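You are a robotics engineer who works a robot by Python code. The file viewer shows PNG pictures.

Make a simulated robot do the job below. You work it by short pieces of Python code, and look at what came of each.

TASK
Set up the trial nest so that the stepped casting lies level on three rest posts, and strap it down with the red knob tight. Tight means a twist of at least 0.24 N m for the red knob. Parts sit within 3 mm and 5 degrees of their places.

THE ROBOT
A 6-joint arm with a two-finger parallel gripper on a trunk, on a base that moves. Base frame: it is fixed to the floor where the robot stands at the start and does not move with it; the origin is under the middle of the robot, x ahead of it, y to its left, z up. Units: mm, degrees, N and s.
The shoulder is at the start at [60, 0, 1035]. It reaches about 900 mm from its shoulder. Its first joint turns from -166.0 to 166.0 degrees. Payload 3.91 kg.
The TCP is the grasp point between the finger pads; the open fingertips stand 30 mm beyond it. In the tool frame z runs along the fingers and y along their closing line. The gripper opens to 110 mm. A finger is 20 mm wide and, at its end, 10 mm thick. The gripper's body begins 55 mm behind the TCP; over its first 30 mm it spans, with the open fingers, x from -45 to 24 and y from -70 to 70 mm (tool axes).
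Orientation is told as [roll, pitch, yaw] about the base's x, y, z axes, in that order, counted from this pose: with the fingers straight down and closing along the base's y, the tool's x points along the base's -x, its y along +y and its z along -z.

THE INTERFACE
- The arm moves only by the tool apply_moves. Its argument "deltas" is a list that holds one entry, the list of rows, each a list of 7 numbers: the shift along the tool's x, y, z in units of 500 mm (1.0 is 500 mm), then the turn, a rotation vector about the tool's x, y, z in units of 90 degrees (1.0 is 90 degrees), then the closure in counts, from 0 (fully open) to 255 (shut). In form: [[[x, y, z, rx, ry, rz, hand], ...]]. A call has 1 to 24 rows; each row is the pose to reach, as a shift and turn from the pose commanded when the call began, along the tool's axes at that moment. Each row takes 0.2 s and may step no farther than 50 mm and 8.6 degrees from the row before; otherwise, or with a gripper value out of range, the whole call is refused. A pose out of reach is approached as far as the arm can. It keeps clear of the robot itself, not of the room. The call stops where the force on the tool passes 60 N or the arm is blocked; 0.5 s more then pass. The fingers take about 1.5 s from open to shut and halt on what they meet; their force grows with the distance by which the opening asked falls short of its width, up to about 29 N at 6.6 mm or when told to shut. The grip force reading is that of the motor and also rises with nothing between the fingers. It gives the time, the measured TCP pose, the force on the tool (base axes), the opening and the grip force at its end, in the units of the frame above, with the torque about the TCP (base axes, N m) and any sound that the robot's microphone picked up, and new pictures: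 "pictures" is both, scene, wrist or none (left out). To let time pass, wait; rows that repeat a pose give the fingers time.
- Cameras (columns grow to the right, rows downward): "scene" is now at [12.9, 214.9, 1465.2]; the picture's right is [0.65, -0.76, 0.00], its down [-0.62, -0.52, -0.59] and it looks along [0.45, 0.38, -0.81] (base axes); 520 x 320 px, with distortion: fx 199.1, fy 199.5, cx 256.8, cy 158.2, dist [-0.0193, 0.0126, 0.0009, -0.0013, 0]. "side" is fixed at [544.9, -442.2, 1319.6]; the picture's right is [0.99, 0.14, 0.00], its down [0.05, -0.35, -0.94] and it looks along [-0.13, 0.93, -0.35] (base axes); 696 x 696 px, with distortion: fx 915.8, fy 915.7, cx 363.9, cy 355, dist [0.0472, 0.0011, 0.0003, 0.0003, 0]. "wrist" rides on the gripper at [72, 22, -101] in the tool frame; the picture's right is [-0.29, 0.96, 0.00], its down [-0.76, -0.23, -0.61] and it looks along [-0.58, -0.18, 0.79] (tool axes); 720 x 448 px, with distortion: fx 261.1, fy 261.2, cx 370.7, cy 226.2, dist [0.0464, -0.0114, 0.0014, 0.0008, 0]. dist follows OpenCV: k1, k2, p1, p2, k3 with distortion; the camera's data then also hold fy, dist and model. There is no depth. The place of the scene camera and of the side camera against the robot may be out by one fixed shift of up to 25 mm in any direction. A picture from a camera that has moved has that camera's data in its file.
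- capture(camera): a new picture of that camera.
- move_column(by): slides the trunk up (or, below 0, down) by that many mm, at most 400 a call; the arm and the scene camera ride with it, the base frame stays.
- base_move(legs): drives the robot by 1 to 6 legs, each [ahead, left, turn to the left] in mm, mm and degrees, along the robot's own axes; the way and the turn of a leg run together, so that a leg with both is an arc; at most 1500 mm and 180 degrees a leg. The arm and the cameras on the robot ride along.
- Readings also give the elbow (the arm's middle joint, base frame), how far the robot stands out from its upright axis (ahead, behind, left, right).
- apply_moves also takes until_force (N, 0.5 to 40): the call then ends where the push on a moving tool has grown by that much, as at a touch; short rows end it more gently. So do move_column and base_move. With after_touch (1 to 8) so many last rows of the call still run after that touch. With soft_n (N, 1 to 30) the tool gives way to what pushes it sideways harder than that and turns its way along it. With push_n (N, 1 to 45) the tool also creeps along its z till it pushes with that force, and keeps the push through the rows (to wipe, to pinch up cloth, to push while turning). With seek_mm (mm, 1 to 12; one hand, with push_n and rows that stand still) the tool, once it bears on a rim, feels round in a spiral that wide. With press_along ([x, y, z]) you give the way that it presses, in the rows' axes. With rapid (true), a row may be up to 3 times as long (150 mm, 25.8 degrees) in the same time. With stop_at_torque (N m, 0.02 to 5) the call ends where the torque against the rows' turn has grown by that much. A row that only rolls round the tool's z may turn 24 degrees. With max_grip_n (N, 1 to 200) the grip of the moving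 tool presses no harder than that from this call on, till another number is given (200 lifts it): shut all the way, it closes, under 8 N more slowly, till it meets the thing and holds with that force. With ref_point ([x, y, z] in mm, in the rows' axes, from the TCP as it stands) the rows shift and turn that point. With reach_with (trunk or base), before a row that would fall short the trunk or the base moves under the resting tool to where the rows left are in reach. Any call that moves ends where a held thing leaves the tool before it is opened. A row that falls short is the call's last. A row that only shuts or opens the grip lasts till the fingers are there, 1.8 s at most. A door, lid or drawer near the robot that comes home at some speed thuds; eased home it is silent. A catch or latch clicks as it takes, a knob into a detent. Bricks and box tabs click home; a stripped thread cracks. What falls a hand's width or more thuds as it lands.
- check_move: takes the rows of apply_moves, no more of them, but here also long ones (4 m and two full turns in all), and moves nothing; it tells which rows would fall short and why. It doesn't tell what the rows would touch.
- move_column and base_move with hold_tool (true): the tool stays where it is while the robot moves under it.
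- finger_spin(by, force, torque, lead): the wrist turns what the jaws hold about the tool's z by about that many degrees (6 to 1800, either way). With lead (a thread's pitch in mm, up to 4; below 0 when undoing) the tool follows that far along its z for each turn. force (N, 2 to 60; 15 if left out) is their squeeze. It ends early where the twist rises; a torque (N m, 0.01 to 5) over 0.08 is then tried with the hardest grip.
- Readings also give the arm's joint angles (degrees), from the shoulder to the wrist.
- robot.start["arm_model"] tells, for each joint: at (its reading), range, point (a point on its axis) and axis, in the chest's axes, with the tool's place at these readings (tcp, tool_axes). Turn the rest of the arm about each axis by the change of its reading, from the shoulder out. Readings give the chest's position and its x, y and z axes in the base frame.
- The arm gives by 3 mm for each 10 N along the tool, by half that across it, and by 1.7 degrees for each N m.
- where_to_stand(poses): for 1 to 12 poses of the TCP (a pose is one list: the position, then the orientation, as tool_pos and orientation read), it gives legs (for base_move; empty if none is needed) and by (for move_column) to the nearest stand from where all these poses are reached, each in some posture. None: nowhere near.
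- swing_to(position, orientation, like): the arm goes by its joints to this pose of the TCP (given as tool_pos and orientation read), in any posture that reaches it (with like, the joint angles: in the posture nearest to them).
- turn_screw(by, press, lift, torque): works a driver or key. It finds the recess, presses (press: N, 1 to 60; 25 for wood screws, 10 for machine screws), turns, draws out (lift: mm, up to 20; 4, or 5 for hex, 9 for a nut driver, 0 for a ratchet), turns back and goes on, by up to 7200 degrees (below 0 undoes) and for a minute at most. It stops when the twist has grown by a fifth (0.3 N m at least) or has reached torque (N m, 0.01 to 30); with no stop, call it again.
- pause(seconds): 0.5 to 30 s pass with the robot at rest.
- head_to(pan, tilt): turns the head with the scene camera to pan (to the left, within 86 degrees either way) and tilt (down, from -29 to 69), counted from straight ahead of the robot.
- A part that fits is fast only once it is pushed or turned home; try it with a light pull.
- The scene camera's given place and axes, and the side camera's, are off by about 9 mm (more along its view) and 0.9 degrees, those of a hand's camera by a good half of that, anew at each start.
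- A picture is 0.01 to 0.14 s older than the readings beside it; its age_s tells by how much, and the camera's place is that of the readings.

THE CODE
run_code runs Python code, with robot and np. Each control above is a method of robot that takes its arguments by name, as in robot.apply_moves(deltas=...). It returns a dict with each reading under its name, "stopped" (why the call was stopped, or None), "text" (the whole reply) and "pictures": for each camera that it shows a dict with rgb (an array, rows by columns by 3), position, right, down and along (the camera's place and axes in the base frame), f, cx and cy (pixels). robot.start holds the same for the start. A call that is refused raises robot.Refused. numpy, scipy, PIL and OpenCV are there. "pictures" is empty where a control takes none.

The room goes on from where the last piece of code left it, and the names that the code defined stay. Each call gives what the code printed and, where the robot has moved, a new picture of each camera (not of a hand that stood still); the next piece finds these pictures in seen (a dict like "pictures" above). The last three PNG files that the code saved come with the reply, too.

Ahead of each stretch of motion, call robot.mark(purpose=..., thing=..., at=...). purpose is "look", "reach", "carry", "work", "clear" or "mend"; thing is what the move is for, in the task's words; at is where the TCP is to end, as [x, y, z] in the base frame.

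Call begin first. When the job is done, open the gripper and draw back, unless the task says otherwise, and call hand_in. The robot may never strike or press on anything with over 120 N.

Request:
begin()

```text
The code runs in /workdir/runs/start0.
time: 0.0
tool_pos: [364.3, 27.0, 1248.6]
orientation: [0.0, 0.0, 0.0]
force: [0.2, 0.3, -0.4]
moment: [0.01, 0.01, -0.02]
opening: 110.1
gripper_force: 0.0
joint angles: [-5.0, 0.5, 0.0, 75.1, 0.0, 104.4, 5.0]
elbow: [34.0, -2.5, 1400.8]
trunk travel left (down, up): [-475.0, 115.0]
robot x, y, heading: [-0.9, 2.8, -0.1]
stands out: [410.0, 296.0, 296.0, 296.0]
chest position: [0.5, 0.5, 1035.2]
chest axes: [[1.0, 0.0, -0.0001], [0.0, 1.0, -0.0005], [0.0001, 0.0005, 1.0]]
head pan, tilt: [40.2, 54.1]
at 0 s; pictures: scene, wrist, side
```

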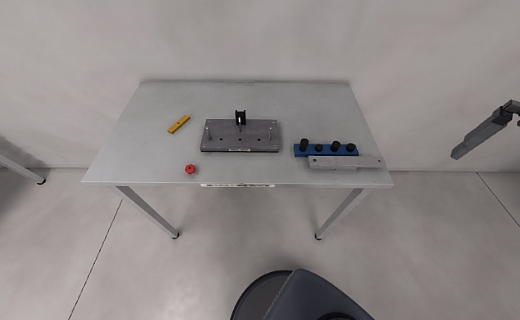

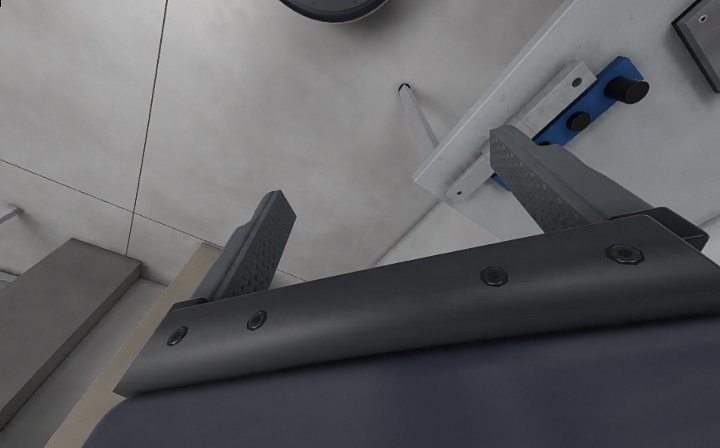

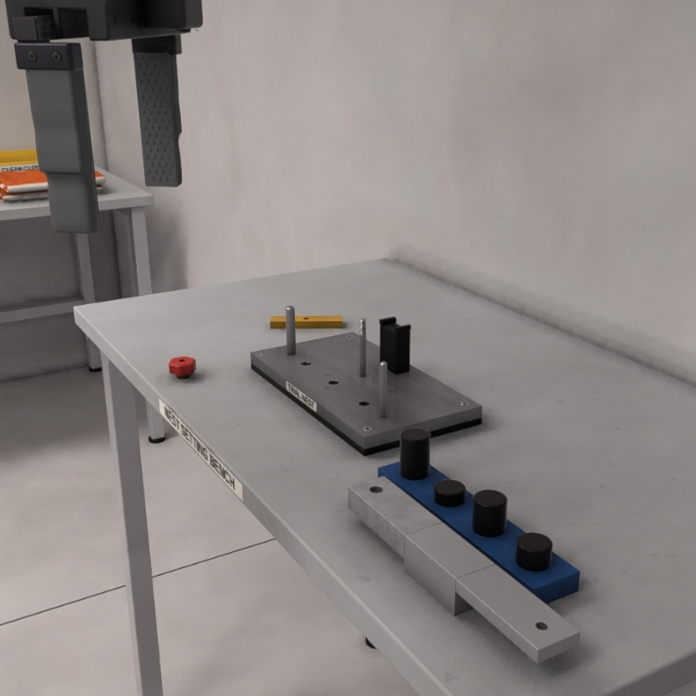

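```python
from PIL import Image
import cv2, json
print(robot.start.keys())
for k,v in robot.start.items():
    if k!='pictures': print(k, v)
P=robot.start['pictures']
for k,v in P.items():
    print(k,{a:b for a,b in v.items() if a!='rgb'})
def crop(img,box,s,name):
    im=Image.fromarray(img).crop(box)
    im=im.resize((int(im.width*s),int(im.height*s)),Image.BICUBIC); im.save(name)
crop(P['side']['rgb'],(240,280,520,480),4,'a.png')
crop(P['side']['rgb'],(330,410,610,680),4,'b.png')
crop(P['scene']['rgb'],(150,90,410,200),5,'c.png')
```

```text
dict_keys(['stopped', 'text', 'time', 'tool_pos', 'orientation', 'force', 'moment', 'opening', 'gripper_force', 'joint angles', 'elbow', 'trunk travel left (down, up)', 'robot x, y, heading', 'stands out', 'chest position', 'chest axes', 'head pan, tilt', 'pictures', 'arm_model'])
stopped None
text time: 0.0
tool_pos: [364.3, 27.0, 1248.6]
orientation: [0.0, 0.0, 0.0]
force: [0.2, 0.3, -0.4]
moment: [0.01, 0.01, -0.02]
opening: 110.1
gripper_force: 0.0
joint angles: [-5.0, 0.5, 0.0, 75.1, 0.0, 104.4, 5.0]
elbow: [34.0, -2.5, 1400.8]
trunk travel left (down, up): [-475.0, 115.0]
robot x, y, heading: [-0.9, 2.8, -0.1]
stands out: [410.0, 296.0, 296.0, 296.0]
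chest position: [0.5, 0.5, 1035.2]
chest axes: [[1.0, 0.0, -0.0001], [0.0, 1.0, -0.0005], [0.0001, 0.0005, 1.0]]
head pan, tilt: [40.2, 54.1]
time 0.0
tool_pos [364.3, 27.0, 1248.6]
orientation [0.0, 0.0, 0.0]
force [0.2, 0.3, -0.4]
moment [0.01, 0.01, -0.02]
opening 110.1
gripper_force 0.0
joint angles [-5.0, 0.5, 0.0, 75.1, 0.0, 104.4, 5.0]
elbow [34.0, -2.5, 1400.8]
trunk travel left (down, up) [-475.0, 115.0]
robot x, y, heading [-0.9, 2.8, -0.1]
stands out [410.0, 296.0, 296.0, 296.0]
chest position [0.5, 0.5, 1035.2]
chest axes [[1.0, 0.0, -0.0001], [0.0, 1.0, -0.0005], [0.0001, 0.0005, 1.0]]
head pan, tilt [40.2, 54.1]
arm_model {'at': [-5.01, 0.46, 0.0, 75.12, 0.0, 104.42, 5.02], 'range': [[-164.0, 164.0], [-84.0, 118.0], [0.0, 0.0], [2.0, 152.0], [-164.0, 164.0], [-115.0, 115.0], [-172.0, 172.0]], 'point': [[59.9, -0.4, -165.5], [59.9, -0.5, 0.2], [60.7, -0.5, 109.4], [32.9, -3.1, 364.4], [144.0, 6.7, 362.1], [364.5, 26.0, 419.0], [364.5, 26.0, 349.0]], 'axis': [[0.0001, 0.0005, -1.0], [-0.0873, 0.9962, 0.0005], [0.0, 0.0, 0.0], [-0.0873, 0.9962, 0.0005], [0.9648, 0.0844, 0.2491], [-0.0873, 0.9962, 0.0004], [0.0001, 0.0005, -1.0]], 'slides': [False, False, False, False, False, False, False], 'tcp': [364.5, 26.1, 214.0], 'tool_axes': [[-1.0, 0.0002, -0.0001], [0.0002, 1.0, 0.0005], [0.0001, 0.0005, -1.0]]}
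scene {'position': array([  12.9,  214.9, 1465.2]), 'right': array([ 6.450e-01, -7.642e-01,  3.000e-04]), 'down': array([-0.6193, -0.523 , -0.5857]), 'along': array([ 0.4477,  0.3776, -0.8105]), 'f': 199.1, 'cx': 256.8, 'cy': 158.2, 'fy': 199.5, 'dist': array([-0.0193,  0.0126,  0.0009, -0.0013,  0.    ]), 'model': 'radial', 'age_s': 0.038}
wrist {'position': array([ 292.1,   47.7, 1349.4]), 'right': array([ 2.914e-01,  9.566e-01, -6.000e-04]), 'down': array([ 0.7592, -0.2309,  0.6085]), 'along': array([ 0.582 , -0.1777, -0.7936]), 'f': 261.1, 'cx': 370.7, 'cy': 226.2, 'fy': 261.2, 'dist': array([ 0.0464, -0.0114,  0.0014,  0.0008,  0.    ]), 'model': 'radial', 'age_s': 0.046}
side {'position': array([ 544.9, -442.2, 1319.6]), 'right': array([0.9904, 0.138 , 0.    ]), 'down': array([ 0.0489, -0.3509, -0.9352]), 'along': array([-0.1291,  0.9262, -0.3542]), 'f': 915.8, 'cx': 363.9, 'cy': 355.0, 'fy': 915.7, 'dist': array([0.0472, 0.0011, 0.0003, 0.0003, 0.    ]), 'model': 'radial', 'age_s': 0.023}
at 0 s; pictures: a.png, b.png, c.png
```

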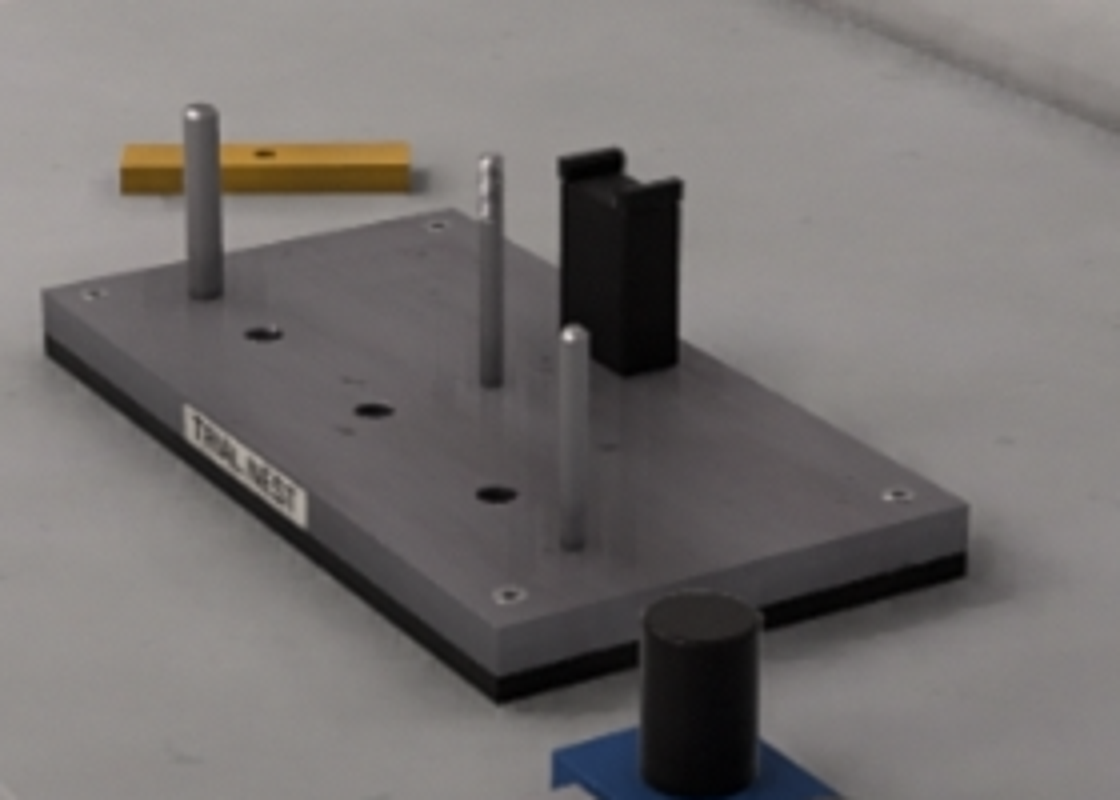

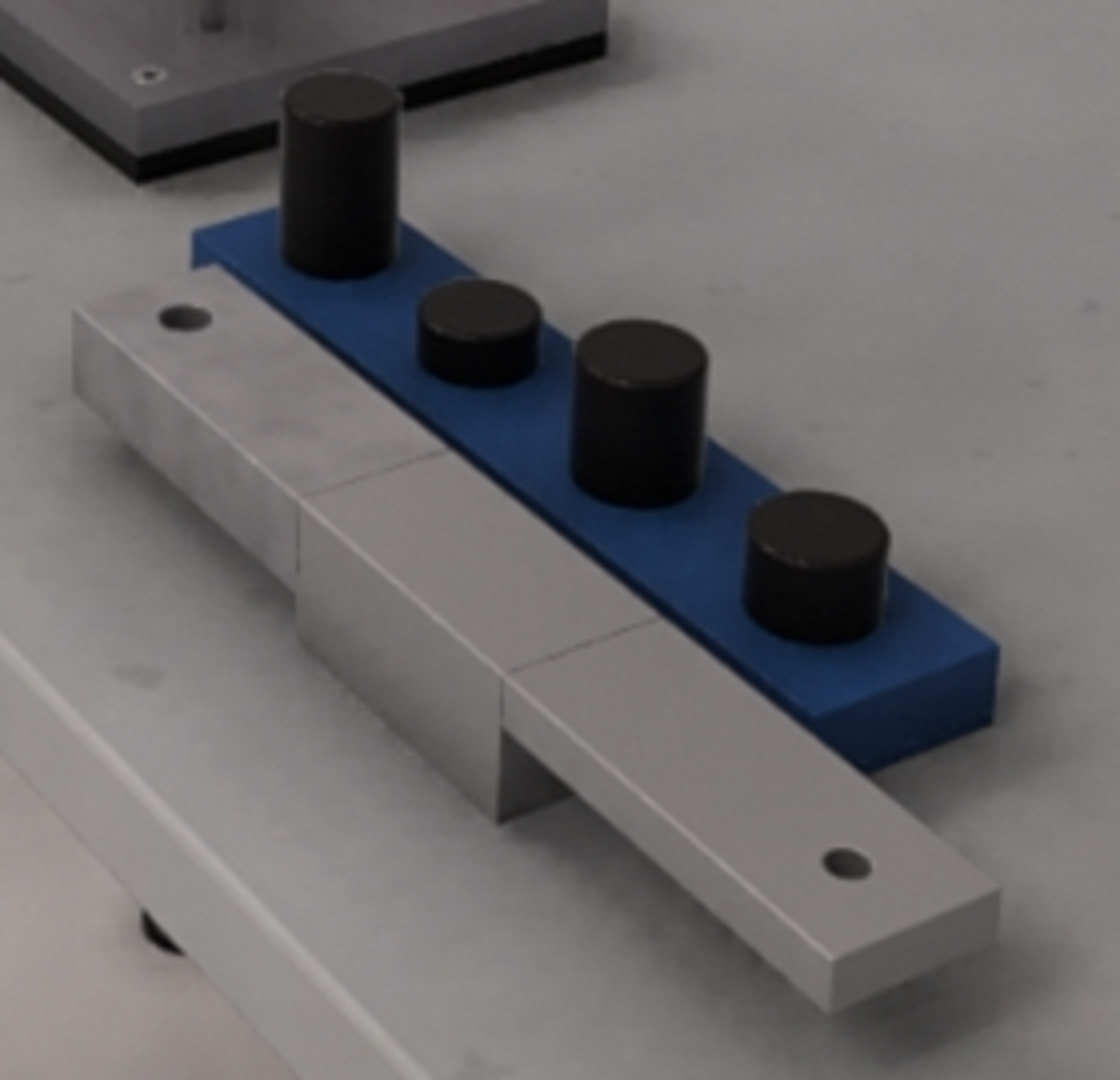

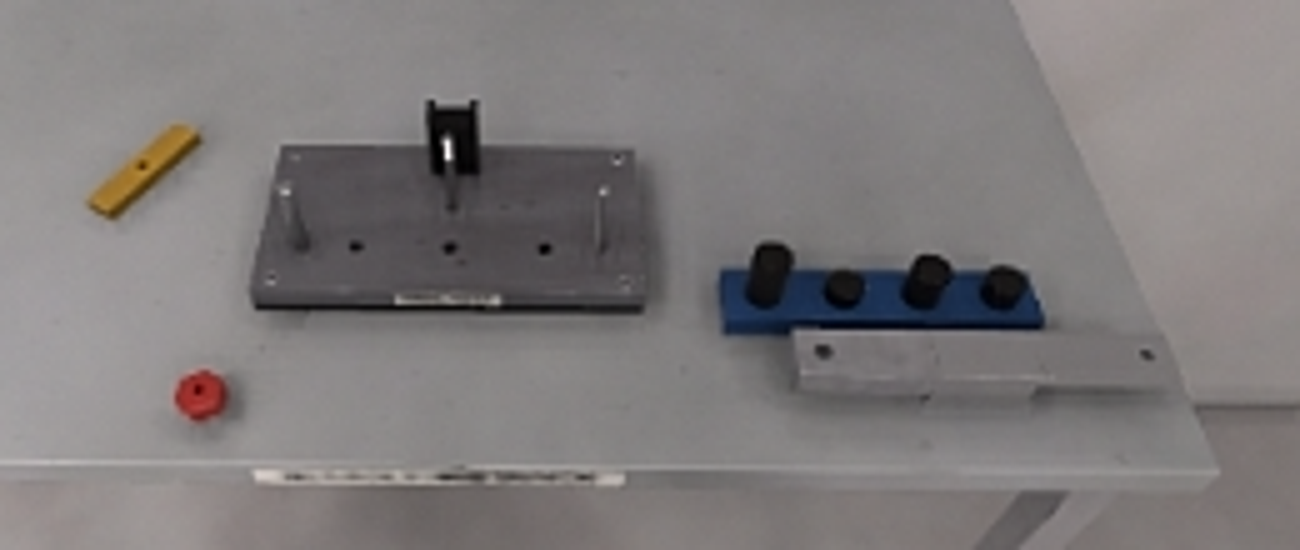

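```python
from scipy.spatial.transform import Rotation as Rot
from scipy.optimize import least_squares
np.set_printoptions(precision=2,suppress=True,linewidth=160)
def K(c): return np.array([[c['f'],0,c['cx']],[0,c.get('fy',c['f']),c['cy']],[0,0,1.]])
def Rc(c):
    M=np.array([c['right'],c['down'],c['along']],float)
    u,s,vt=np.linalg.svd(M); return u@vt
def ray(c,uv):
    p=cv2.undistortPointsIter(np.array([[uv]],float),K(c),np.array(c['dist'],float),None,None,(3,50,1e-9))[0,0]
    d=Rc(c).T@np.array([p[0],p[1],1.]); return np.array(c['position'],float),d/np.linalg.norm(d)
def proj(c,X):
    X=np.atleast_2d(np.array(X,float))
    Y=(X-c['position'])@Rc(c).T
    return cv2.projectPoints(Y,np.zeros(3),np.zeros(3),K(c),np.array(c['dist'],float))[0][:,0]
def onz(c,uv,z):
    o,d=ray(c,uv); return o+d*(z-o[2])/d[2]
def tri(obs):
    A=np.zeros((3,3));b=np.zeros(3);rs=[]
    for c,uv in obs:
        o,d=ray(c,uv);M=np.eye(3)-np.outer(d,d);A+=M;b+=M@o;rs.append((o,M))
    X=np.linalg.solve(A,b); return X,[round(float(np.linalg.norm(M@(X-o))),1) for o,M in rs]
S0=P['scene'];D0=P['side'];W0=P['wrist']
A_=lambda x,y:(240+x/4-.5,280+y/4-.5)
B_=lambda x,y:(330+x/4-.5,410+y/4-.5)
C_=lambda x,y:(150+x/5-.5,90+y/5-.5)
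pts={'h1':(A_(263,334),C_(355,246)),'h2':(A_(374,411),C_(450,247)),'h3':(A_(496,494),C_(545,249)),
'pinLtop':(A_(201,106),C_(285,189)),'pinRtop':(A_(574,328),C_(604,189)),'studtop':(A_(489,156),C_(447,138)),
'sFL':(A_(94,294),C_(271,279)),'sFR':(A_(510,595),C_(626,282)),'sBR':(A_(898,494),C_(617,160)),'sBL':(A_(437,226),C_(296,158)),
'castL':(B_(185,318),C_(823,351)),'castR':(B_(847,863),C_(1147,355)),
'p1':(B_(342,97),C_(773,254)),'p2':(B_(480,305),C_(846,284)),'p3':(B_(642,350),C_(931,268)),'p4':(B_(819,524),C_(1004,281)),
'strap':(A_(265,153),C_(142,165)),'knob':((182,361),C_(199,389)),'tabcorner':((75,307),(81,180))}
for k,(a,b) in pts.items():
    print(k,*tri([(D0,a),(S0,b)]))
crop(P['side']['rgb'],(150,330,220,400),10,'a.png')
crop(P['wrist']['rgb'],(420,0,720,230),4,'b.png')
```

```text
h1 [314.39 652.96 885.03] [0.6, 0.6]
h2 [361.23 596.34 883.98] [0.1, 0.1]
h3 [407.52 539.1  883.51] [0.2, 0.2]
pinLtop [287.62 683.37 950.83] [2.6, 2.6]
pinRtop [434.03 506.44 949.85] [0.3, 0.3]
studtop [393.23 621.89 959.86] [1.1, 1.1]
sFL [251.06 677.66 885.85] [1.5, 1.5]
sFR [421.2  470.94 883.75] [0.1, 0.1]
sBR [524.32 557.95 881.65] [1.1, 1.1]
sBL [353.25 764.7  883.47] [2.6, 2.6]
castL [451.48 321.11 894.01] [2.2, 2.2]
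castR [599.29 142.89 890.12] [3.5, 3.5]
p1 [482.03 387.94 921.8 ] [1.7, 1.7]
p2 [519.45 340.63 891.2 ] [1.0, 1.0]
p3 [558.06 296.52 907.44] [1.7, 1.7]
p4 [596.29 251.12 893.48] [1.3, 1.3]
strap [269.95 869.11 872.37] [2.8, 2.8]
knob [152.21 640.2  884.45] [0.2, 0.2]
tabcorner [-118.02  904.1   862.4 ] [1.6, 1.6]
at 0 s; pictures: a.png, b.png
```

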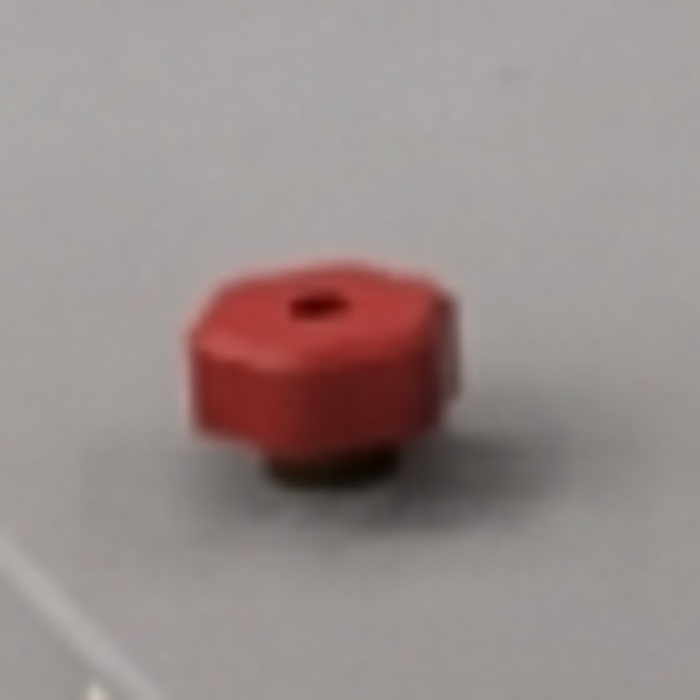

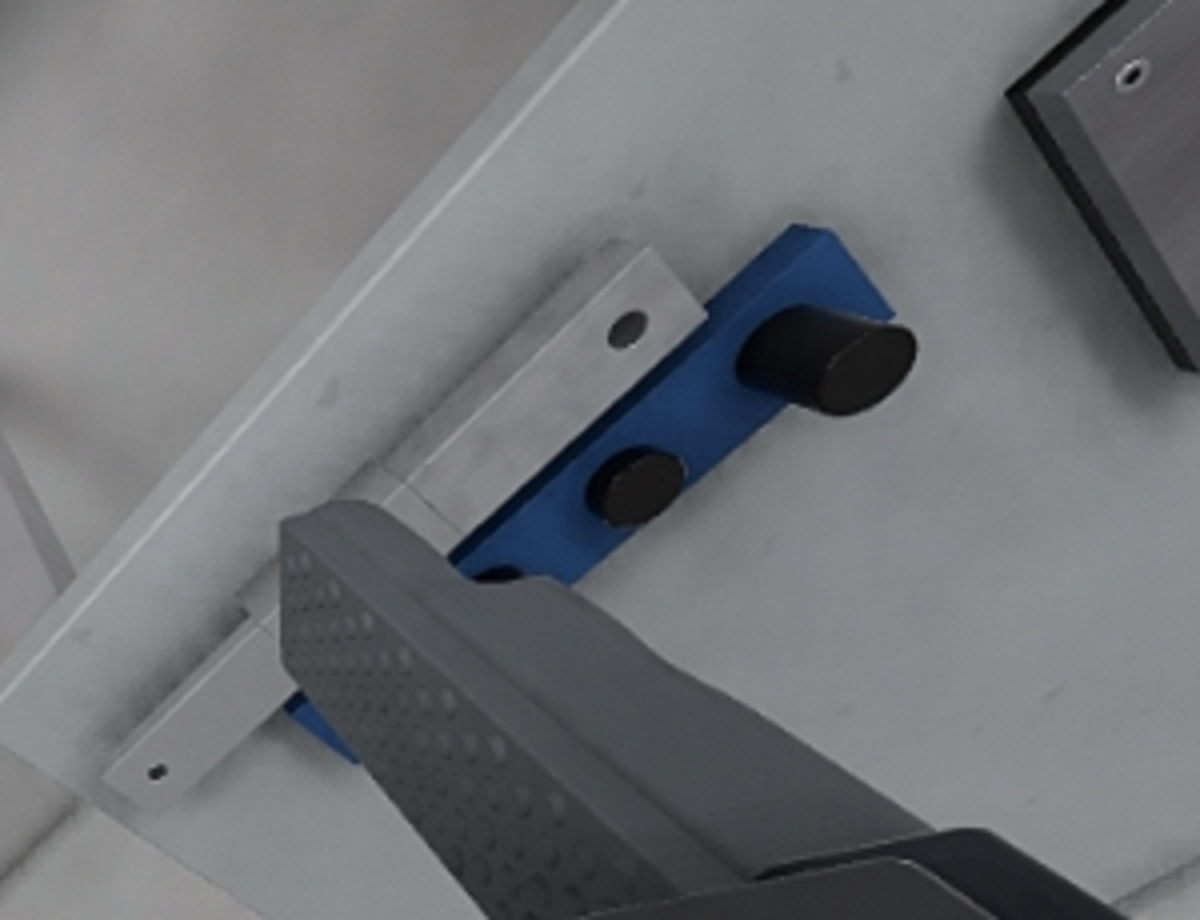

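```python
from PIL import ImageDraw
def zoom(c,box,s,name,marks=None,gamma=1.0,lines=None,grid=True):
    img=c['rgb'] if isinstance(c,dict) else c
    a=(255*(img/255.)**gamma).astype(np.uint8)
    im=Image.fromarray(a).crop(box); im=im.resize((int(im.width*s),int(im.height*s)),Image.BICUBIC)
    d=ImageDraw.Draw(im)
    T=lambda p:((p[0]+.5-box[0])*s,(p[1]+.5-box[1])*s)
    if grid:
        st=10 if s>=5 else 20 if s>=2.5 else 50
        for x in range((box[0]//st+1)*st,box[2],st):
            X=T((x,0))[0]; d.line([(X,0),(X,8)],fill=(255,255,0)); d.text((X+2,8),str(x),fill=(255,255,0))
        for y in range((box[1]//st+1)*st,box[3],st):
            Y=T((0,y))[1]; d.line([(0,Y),(8,Y)],fill=(255,255,0)); d.text((10,Y-5),str(y),fill=(255,255,0))
    if marks is not None:
        for m in marks:
            x,y=T(m); d.line([(x-4,y),(x+4,y)],fill=(0,255,0)); d.line([(x,y-4),(x,y+4)],fill=(0,255,0))
    if lines is not None:
        for L in lines: d.line([T(p) for p in L],fill=(0,255,0))
    im.save(name)
def hgt(c,uvb,uvt,zb=None,zt=None):
    if zb is not None: X=onz(c,uvb,zb); o,d=ray(c,uvt)
    else: X=onz(c,uvt,zt); o,d=ray(c,uvb)
    t=np.dot(X[:2]-o[:2],d[:2])/np.dot(d[:2],d[:2]); return X,abs((o+d*t)[2]-X[2])
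for nm,t,b in [('Lend',(73,311),(73,390)),('seam1 L',(301,499),(297,595)),('seam1 M',(301,499),(298,645)),('seam2 R',(503,674),(503,727)),('seam2 M',(503,674),(499,822)),('Rend',(833,960),(830,1013)),('Rend2',(1001,889),(998,939))]:
    print(nm,hgt(D0,B_(*b),B_(*t),zt=892))
zoom(D0,(370,420,480,520),10,'a.png',gamma=0.6)
zoom(D0,(465,480,585,610),9,'b.png',gamma=0.6)
zoom(D0,(340,470,480,630),7,'c.png',gamma=1)
```

```text
Lend (array([422.97, 321.09, 892.  ]), np.float64(21.43178886164162))
seam1 L (array([484.81, 245.75, 892.  ]), np.float64(24.220832705637577))
seam1 M (array([484.81, 245.75, 892.  ]), np.float64(37.00438535541775))
seam2 R (array([531.08, 186.71, 892.  ]), np.float64(12.455690225678609))
seam2 M (array([531.08, 186.71, 892.  ]), np.float64(35.19449029850193))
Rend (array([592.87, 108.03, 892.  ]), np.float64(11.373170717204403))
Rend2 (array([623.93, 132.52, 892.  ]), np.float64(10.918163144543087))
at 0 s; pictures: a.png, b.png, c.png
```

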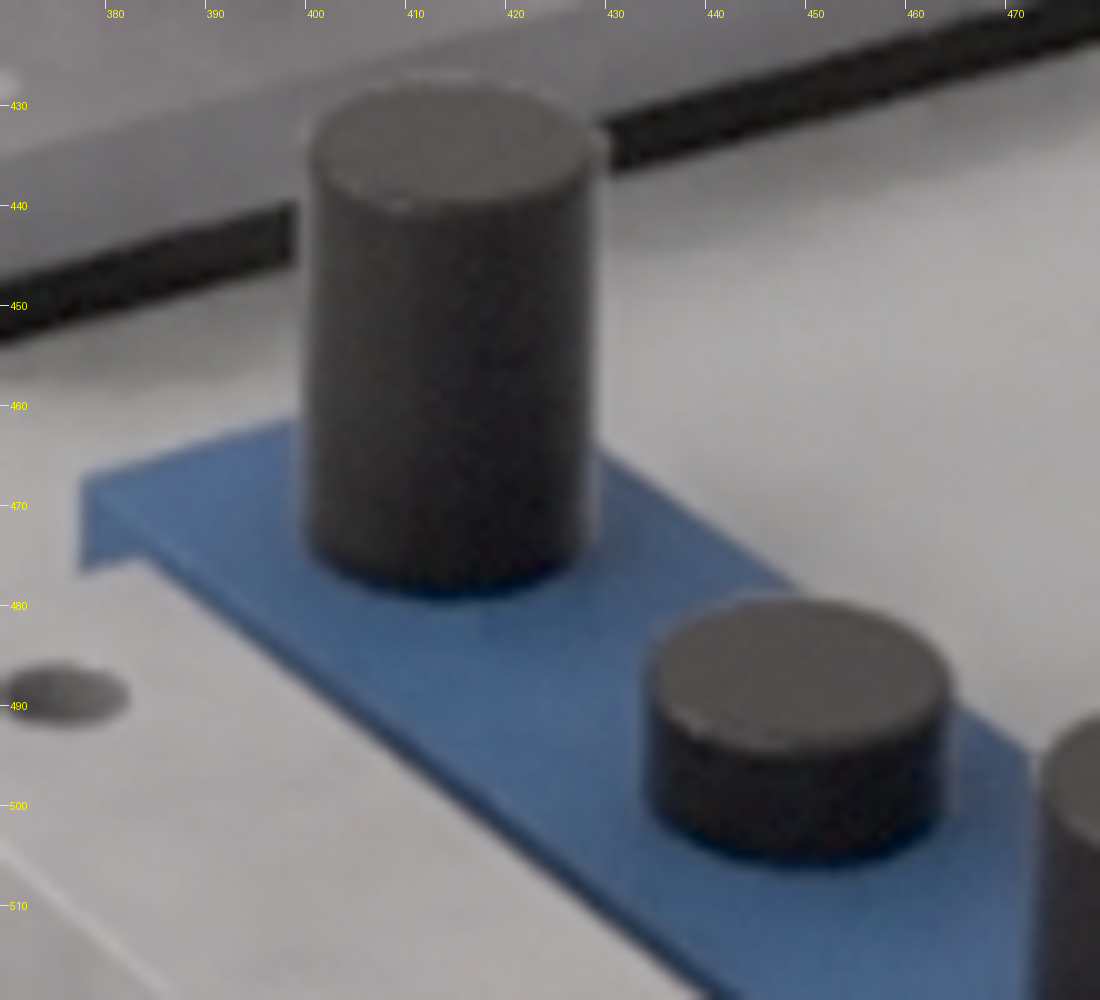

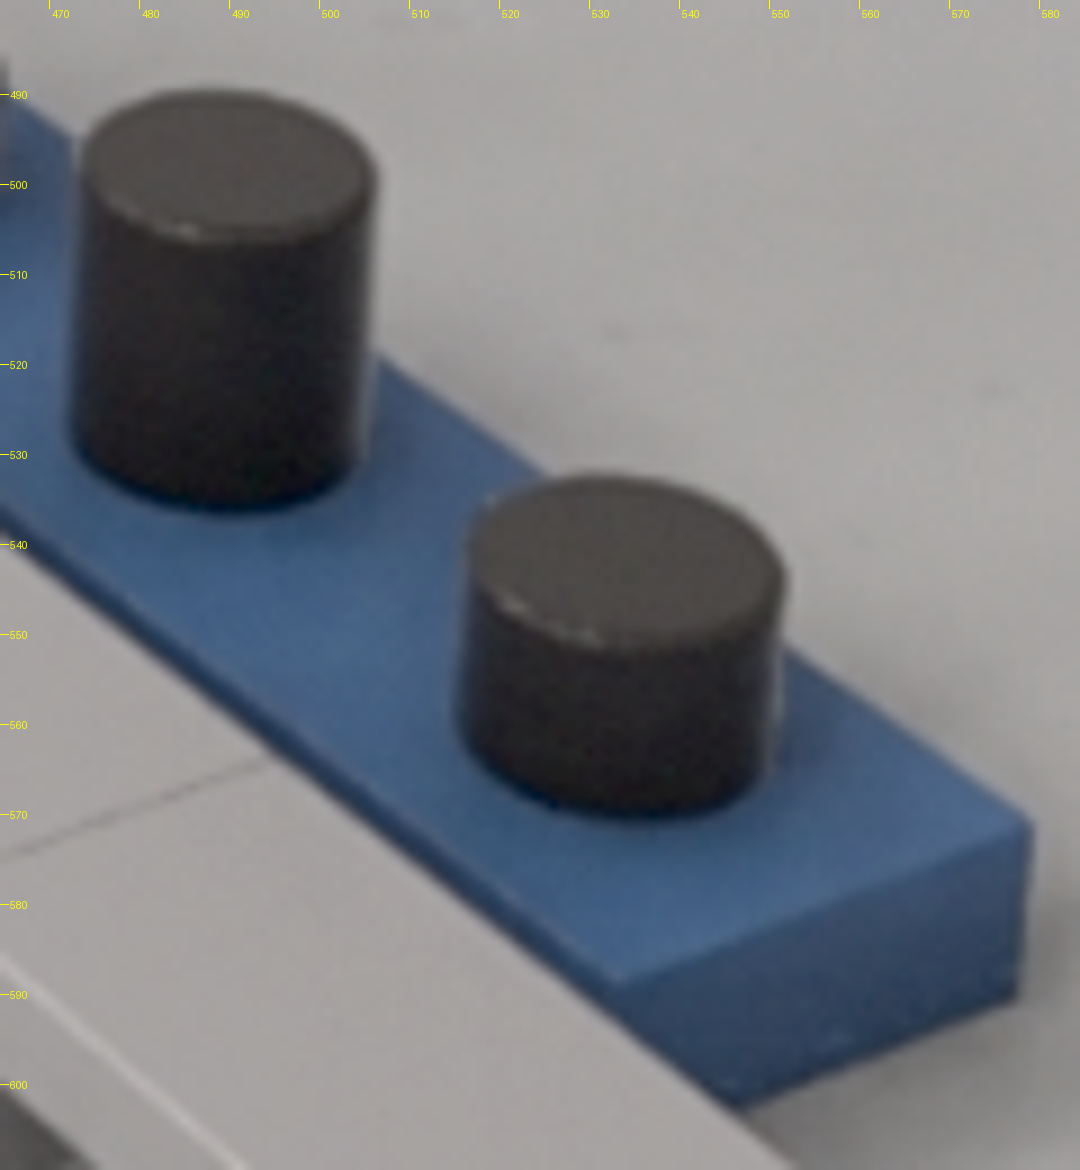

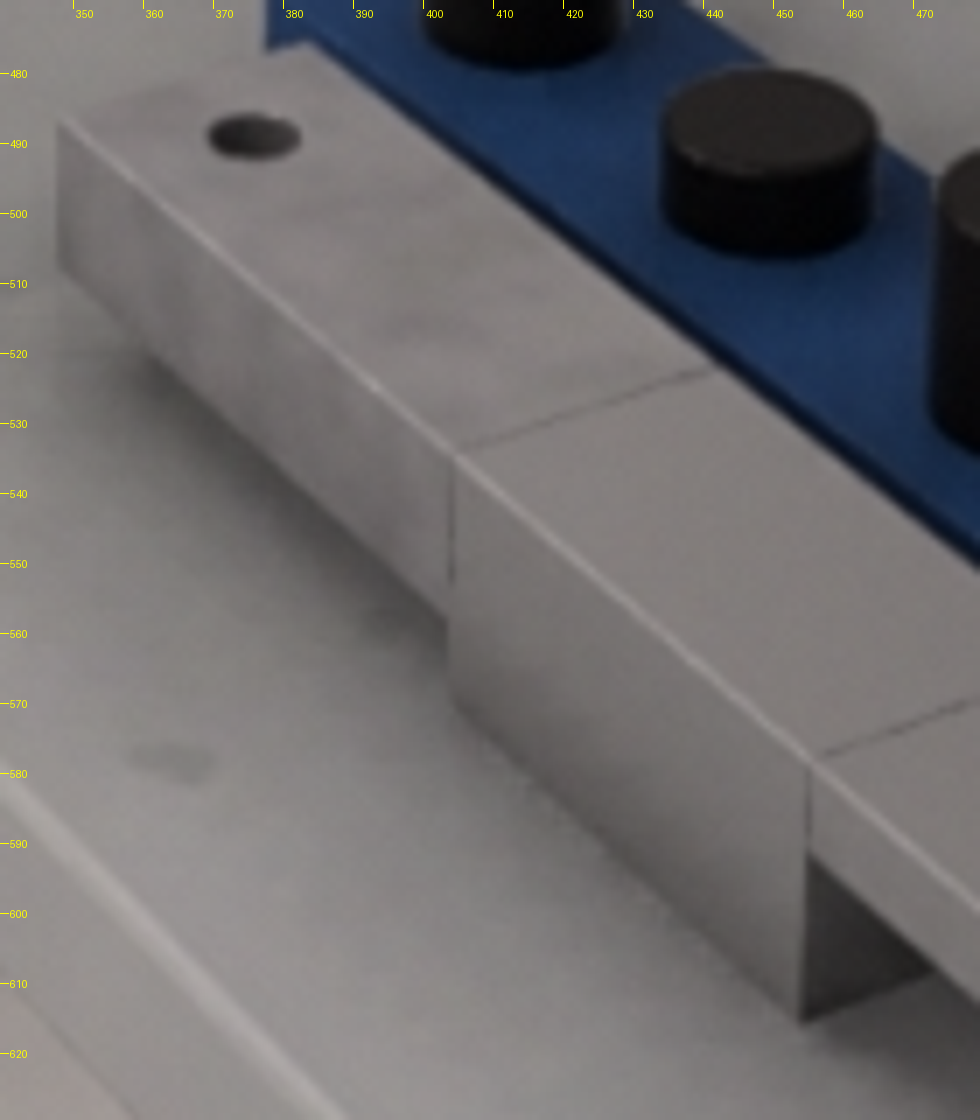

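```python
for nm,b,t in [('p1',(414,479.3),(414.3,440.6)),('p2',(449,506.2),(449.3,494.5)),('p3',(489,536.5),(490,506.2)),('p4',(534,570.4),(535,551.5))]:
    print(nm,hgt(D0,b,t,zb=874))
print('rack',hgt(D0,(577.3,590),(579,571),zt=874))
print('heel',hgt(D0,A_(628,376),A_(626,203),zb=882))
print('pinL',hgt(D0,A_(205,296),A_(201,103),zb=882))
print('pinR',hgt(D0,A_(572,546),A_(574,324),zb=882))
print('stud',hgt(D0,A_(491,384),A_(489,153),zb=882))
print('plate',hgt(D0,A_(499,703),A_(499,627),zt=882))
zoom(D0,(345,305,425,385),12,'a.png',gamma=0.45)
zoom(D0,(260,300,350,340),12,'b.png',gamma=0.8)
for k in ['h1','h2','h3']: print(k,onz(D0,pts[k][0],882))
```

```text
p1 (array([481.6 , 378.71, 874.  ]), np.float64(43.28751840779489))
p2 (array([519.33, 330.2 , 874.  ]), np.float64(12.647812523613993))
p3 (array([557.69, 281.68, 874.  ]), np.float64(30.966784590586485))
p4 (array([595.81, 233.78, 874.  ]), np.float64(18.460201082276967))
rack (array([633.24, 238.43, 874.  ]), np.float64(18.864624870805528))
heel (array([436.02, 641.49, 882.  ]), np.float64(58.6097840824616))
pinL (array([286.52, 693.98, 882.  ]), np.float64(68.45806555415311))
pinR (array([433.83, 509.29, 882.  ]), np.float64(68.22672433370599))
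stud (array([393.54, 628.67, 882.  ]), np.float64(77.46503933561758))
plate (array([420.41, 453.81, 882.  ]), np.float64(23.133257136167117))
h1 [312.98 661.81 882.  ]
h2 [360.45 601.35 882.  ]
h3 [407.14 542.89 882.  ]
at 0 s; pictures: a.png, b.png
```

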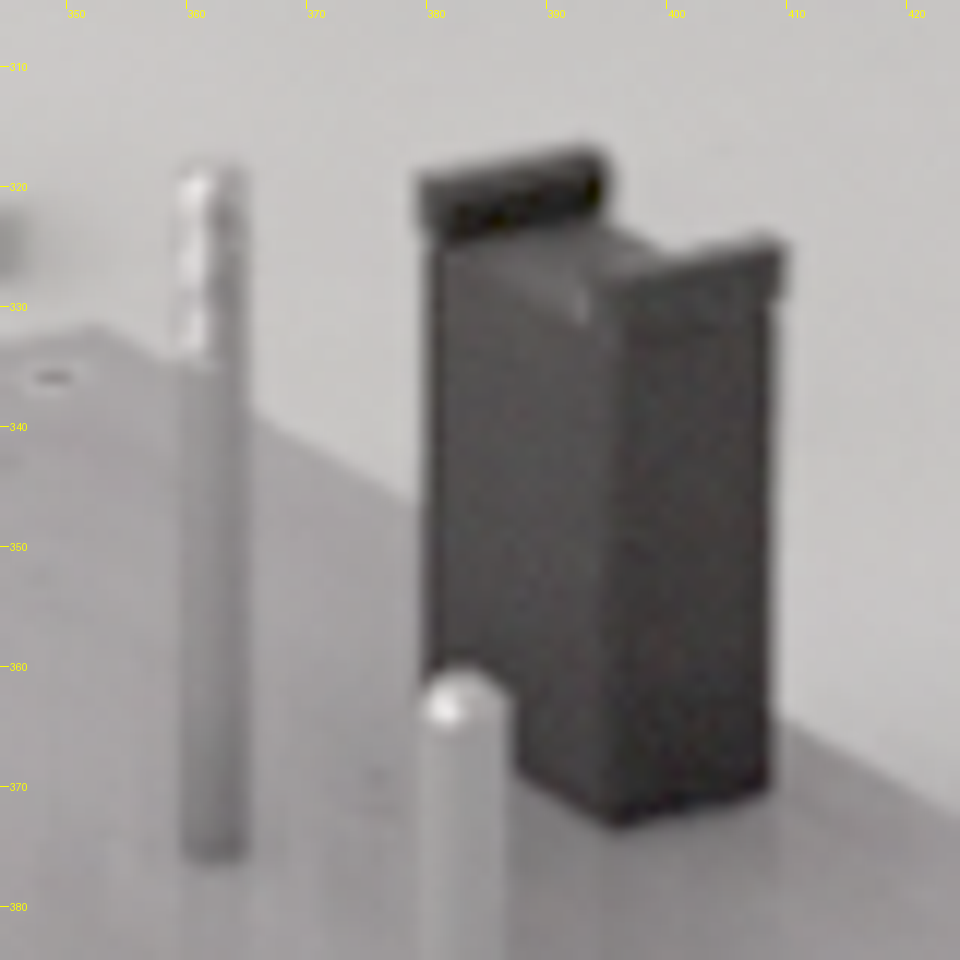

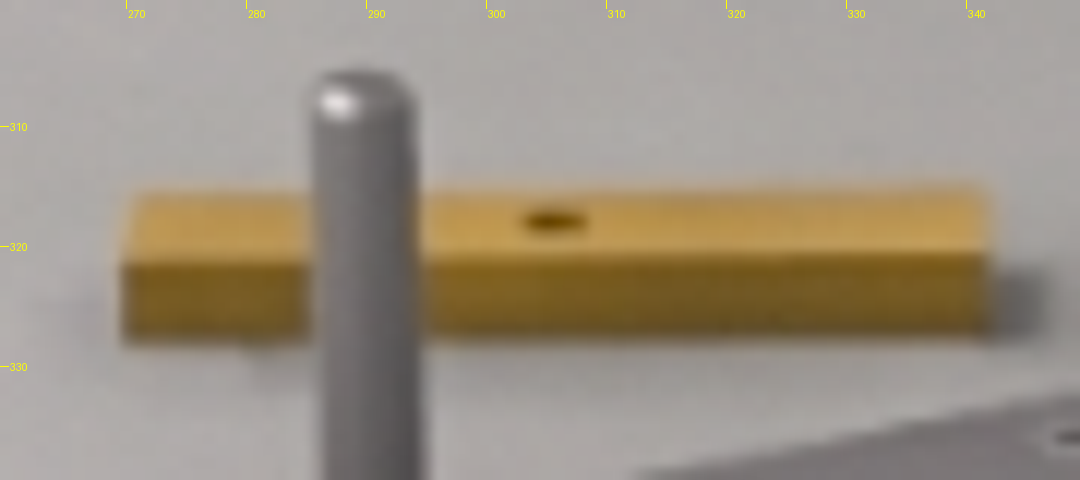

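```python
R0=np.diag([-1.,1,-1])
def Rof(o): return Rot.from_euler('xyz',o,degrees=True).as_matrix()@R0
def Oof(R): return Rot.from_matrix(R@R0).as_euler('xyz',degrees=True)
TH=39.2
def uv2(u,v,z=0,th=None):
    t=np.radians(TH if th is None else th); return np.array([u*np.sin(t)+v*np.cos(t),-u*np.cos(t)+v*np.sin(t),z])
def touv(X):
    t=np.radians(TH); return np.array([X[0]*np.sin(t)-X[1]*np.cos(t),X[0]*np.cos(t)+X[1]*np.sin(t),X[2]])
poses=[[596,251,910,0,0,TH],[482,388,1000,0,0,TH],[515,245,905,0,0,TH+90],[361,596,1020,0,0,TH],[270,869,890,0,0,TH-50],[270,869,990,0,0,TH-50],[152,640,895,0,0,TH]]
print(robot.where_to_stand(poses=poses))
print(uv2(-190,150))
for k in pts: print(k,touv(tri([(D0,pts[k][0]),(S0,pts[k][1])])[0]))
for uv in [(176,236),(318,237)]: print('leg foot',touv(onz(S0,uv,0)))
print('corner',touv(onz(S0,(393,184),858)),touv(onz(S0,(81,180),858)))
```

```text
{'stopped': None, 'text': 'legs: [[0.0, 375.0, 0.0]]\nby: 100.0', 'legs': [[0.0, 375.0, 0.0]], 'by': 100.0, 'pictures': {}}
[ -3.84 242.04   0.  ]
h1 [-307.31  656.32  885.03]
h2 [-233.83  656.84  883.98]
h3 [-160.21  656.54  883.51]
pinLtop [-347.79  654.8   950.83]
pinRtop [-118.14  656.43  949.85]
studtop [-233.4   697.78  959.86]
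sFL [-366.48  622.86  885.85]
sFR [-98.74 624.05 883.75]
sBR [-101.    758.96  881.65]
sBL [-369.33  757.06  883.47]
castL [ 36.51 552.82 894.01]
castR [268.04 554.73 890.12]
p1 [  4.02 618.74 921.8 ]
p2 [ 64.34 617.84 891.2 ]
p3 [122.92 619.88 907.44]
p4 [182.27 620.8  893.48]
strap [-502.89  758.5   872.37]
knob [-399.91  522.58  884.45]
tabcorner [-775.22  479.96  862.4 ]
leg foot [-737.41  515.      0.  ]
leg foot [269.96 524.63   0.  ]
corner [309.   482.81 858.  ] [-779.16  480.58  858.  ]
at 0 s; pictures: scene, wrist, side
```

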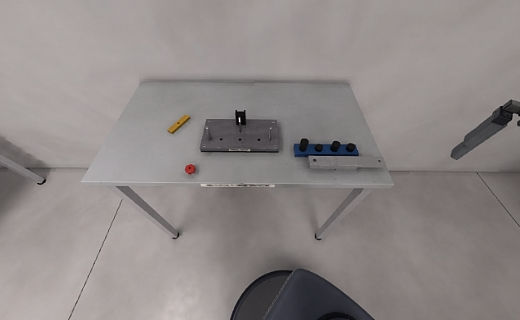

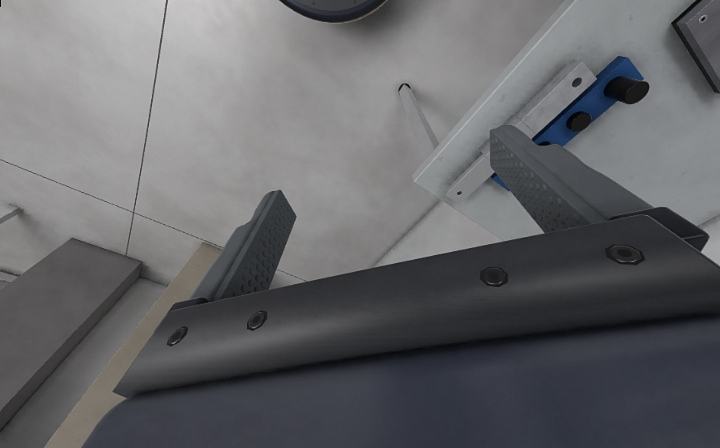

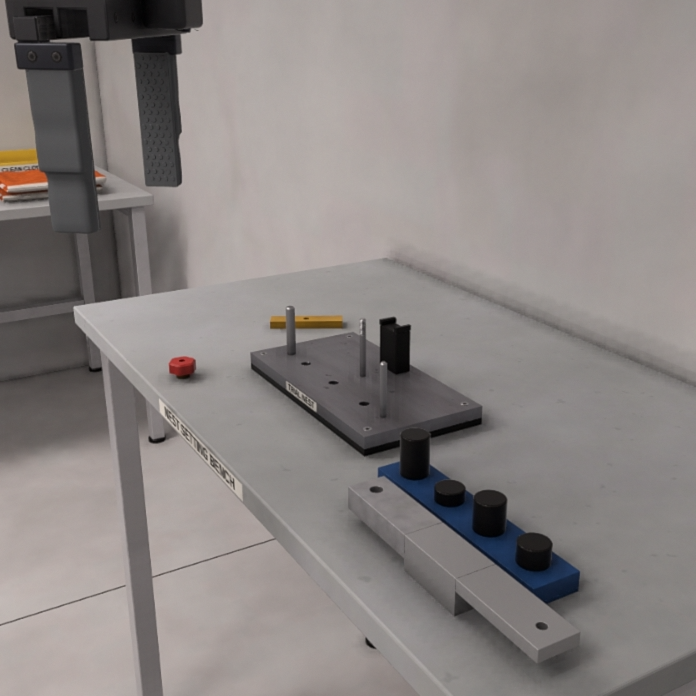

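```python
V={'D0':D0,'S0':S0,'W0':W0}
ST={'W0':robot.start}
robot.mark(purpose='reach',thing='rest posts at the trial nest bench',at=[262,493,1248])
r=robot.base_move(legs=[[79,234,39.2]])
print(r['text'])
robot.mark(purpose='look',thing='trial nest',at=r['tool_pos'])
r=robot.head_to(pan=-15,tilt=52)
print(r['text']); last=r
```

```text
time: 2.3
tool_pos: [258.8, 492.0, 1248.4]
orientation: [-0.1, 0.0, 39.9]
force: [-0.6, -0.2, -0.4]
moment: [0.01, -0.01, 0.0]
opening: 110.1
gripper_force: 0.0
joint angles: [-4.9, 0.4, 0.0, 75.2, -0.1, 104.4, 4.9]
elbow: [23.4, 258.9, 1399.1]
trunk travel left (down, up): [-475.0, 115.0]
robot x, y, heading: [-4.0, 239.6, 40.0]
stands out: [410.0, 296.0, 296.0, 296.0]
chest position: [-4.5, 236.3, 1035.4]
chest axes: [[0.7665, 0.6423, 0.0], [-0.6423, 0.7665, -0.0002], [-0.0001, 0.0001, 1.0]]
head pan, tilt: [40.2, 54.1]
time: 3.9
tool_pos: [258.8, 492.4, 1248.3]
orientation: [-0.1, 0.0, 39.9]
force: [-0.4, -0.2, 0.3]
moment: [0.03, 0.01, 0.0]
opening: 110.1
gripper_force: 0.1
joint angles: [-5.0, 0.4, 0.0, 75.2, 0.0, 104.4, 5.0]
elbow: [23.4, 258.9, 1399.1]
trunk travel left (down, up): [-475.0, 115.0]
robot x, y, heading: [-3.9, 239.5, 39.9]
stands out: [410.0, 296.0, 296.0, 296.0]
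chest position: [-4.5, 236.6, 1035.4]
chest axes: [[0.7669, 0.6418, -0.0001], [-0.6418, 0.7669, -0.0005], [-0.0002, 0.0005, 1.0]]
head pan, tilt: [-15.1, 51.9]
at 4 s; pictures: scene, wrist, side
```

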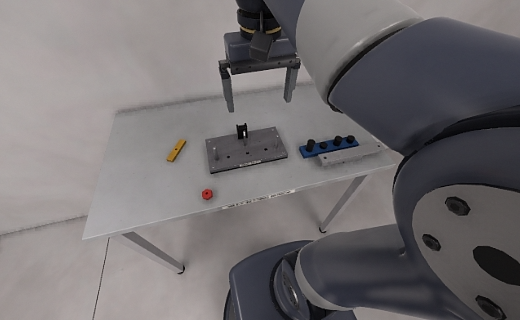

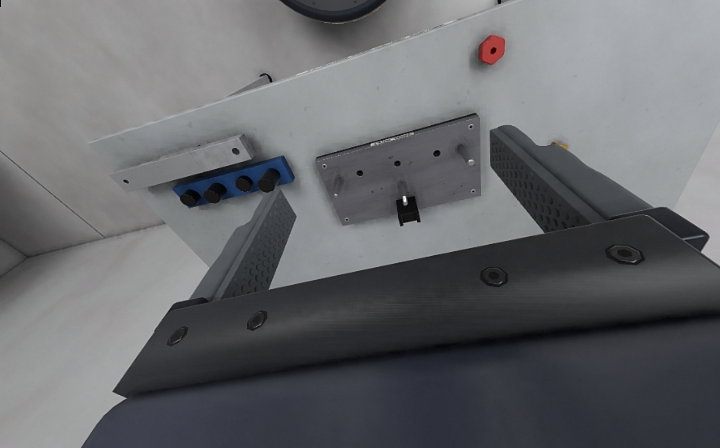

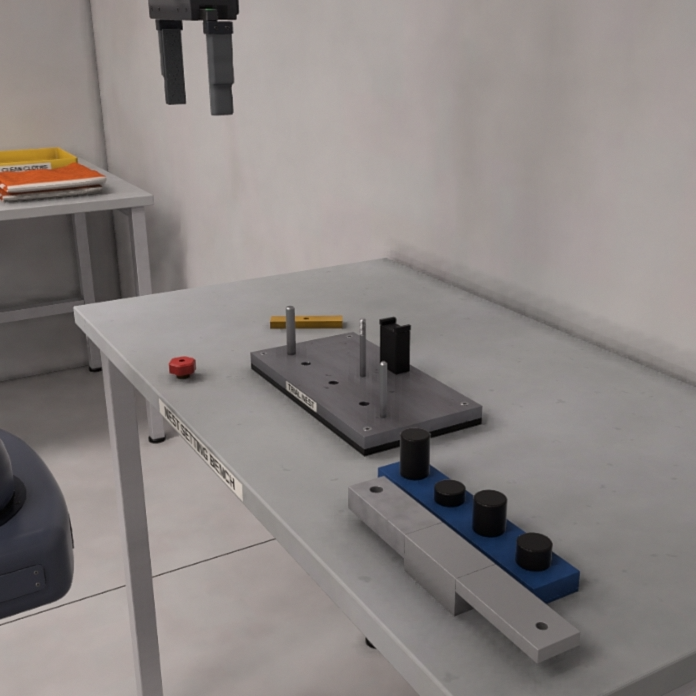

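```python
V['W1']=seen['wrist'];V['D1']=seen['side'];V['S1']=seen['scene'];ST['W1']=last
zoom(V['W1'],(305,100,495,235),6,'a.png')
zoom(V['W1'],(100,120,310,230),6,'b.png',gamma=0.7)
zoom(V['D1'],(140,0,250,125),8,'c.png',gamma=0.5)
def pose(r): return np.array(r['tool_pos'],float),Rof(r['orientation'])
for k in ['W0','W1']:
    p,R=pose(ST[k]); c=V[k]
    print(R.T@(c['position']-p)); print((Rc(c)@R).round(4).tolist())
```

```text
[  72.2   20.7 -100.8]
[[-0.2914, 0.9566, 0.0006], [-0.7592, -0.2309, -0.6085], [-0.582, -0.1777, 0.7936]]
[  74.01   21.69 -101.14]
[[-0.2902, 0.957, -0.001], [-0.7596, -0.231, -0.608], [-0.5821, -0.1757, 0.7939]]
at 4 s; pictures: a.png, b.png, c.png
```

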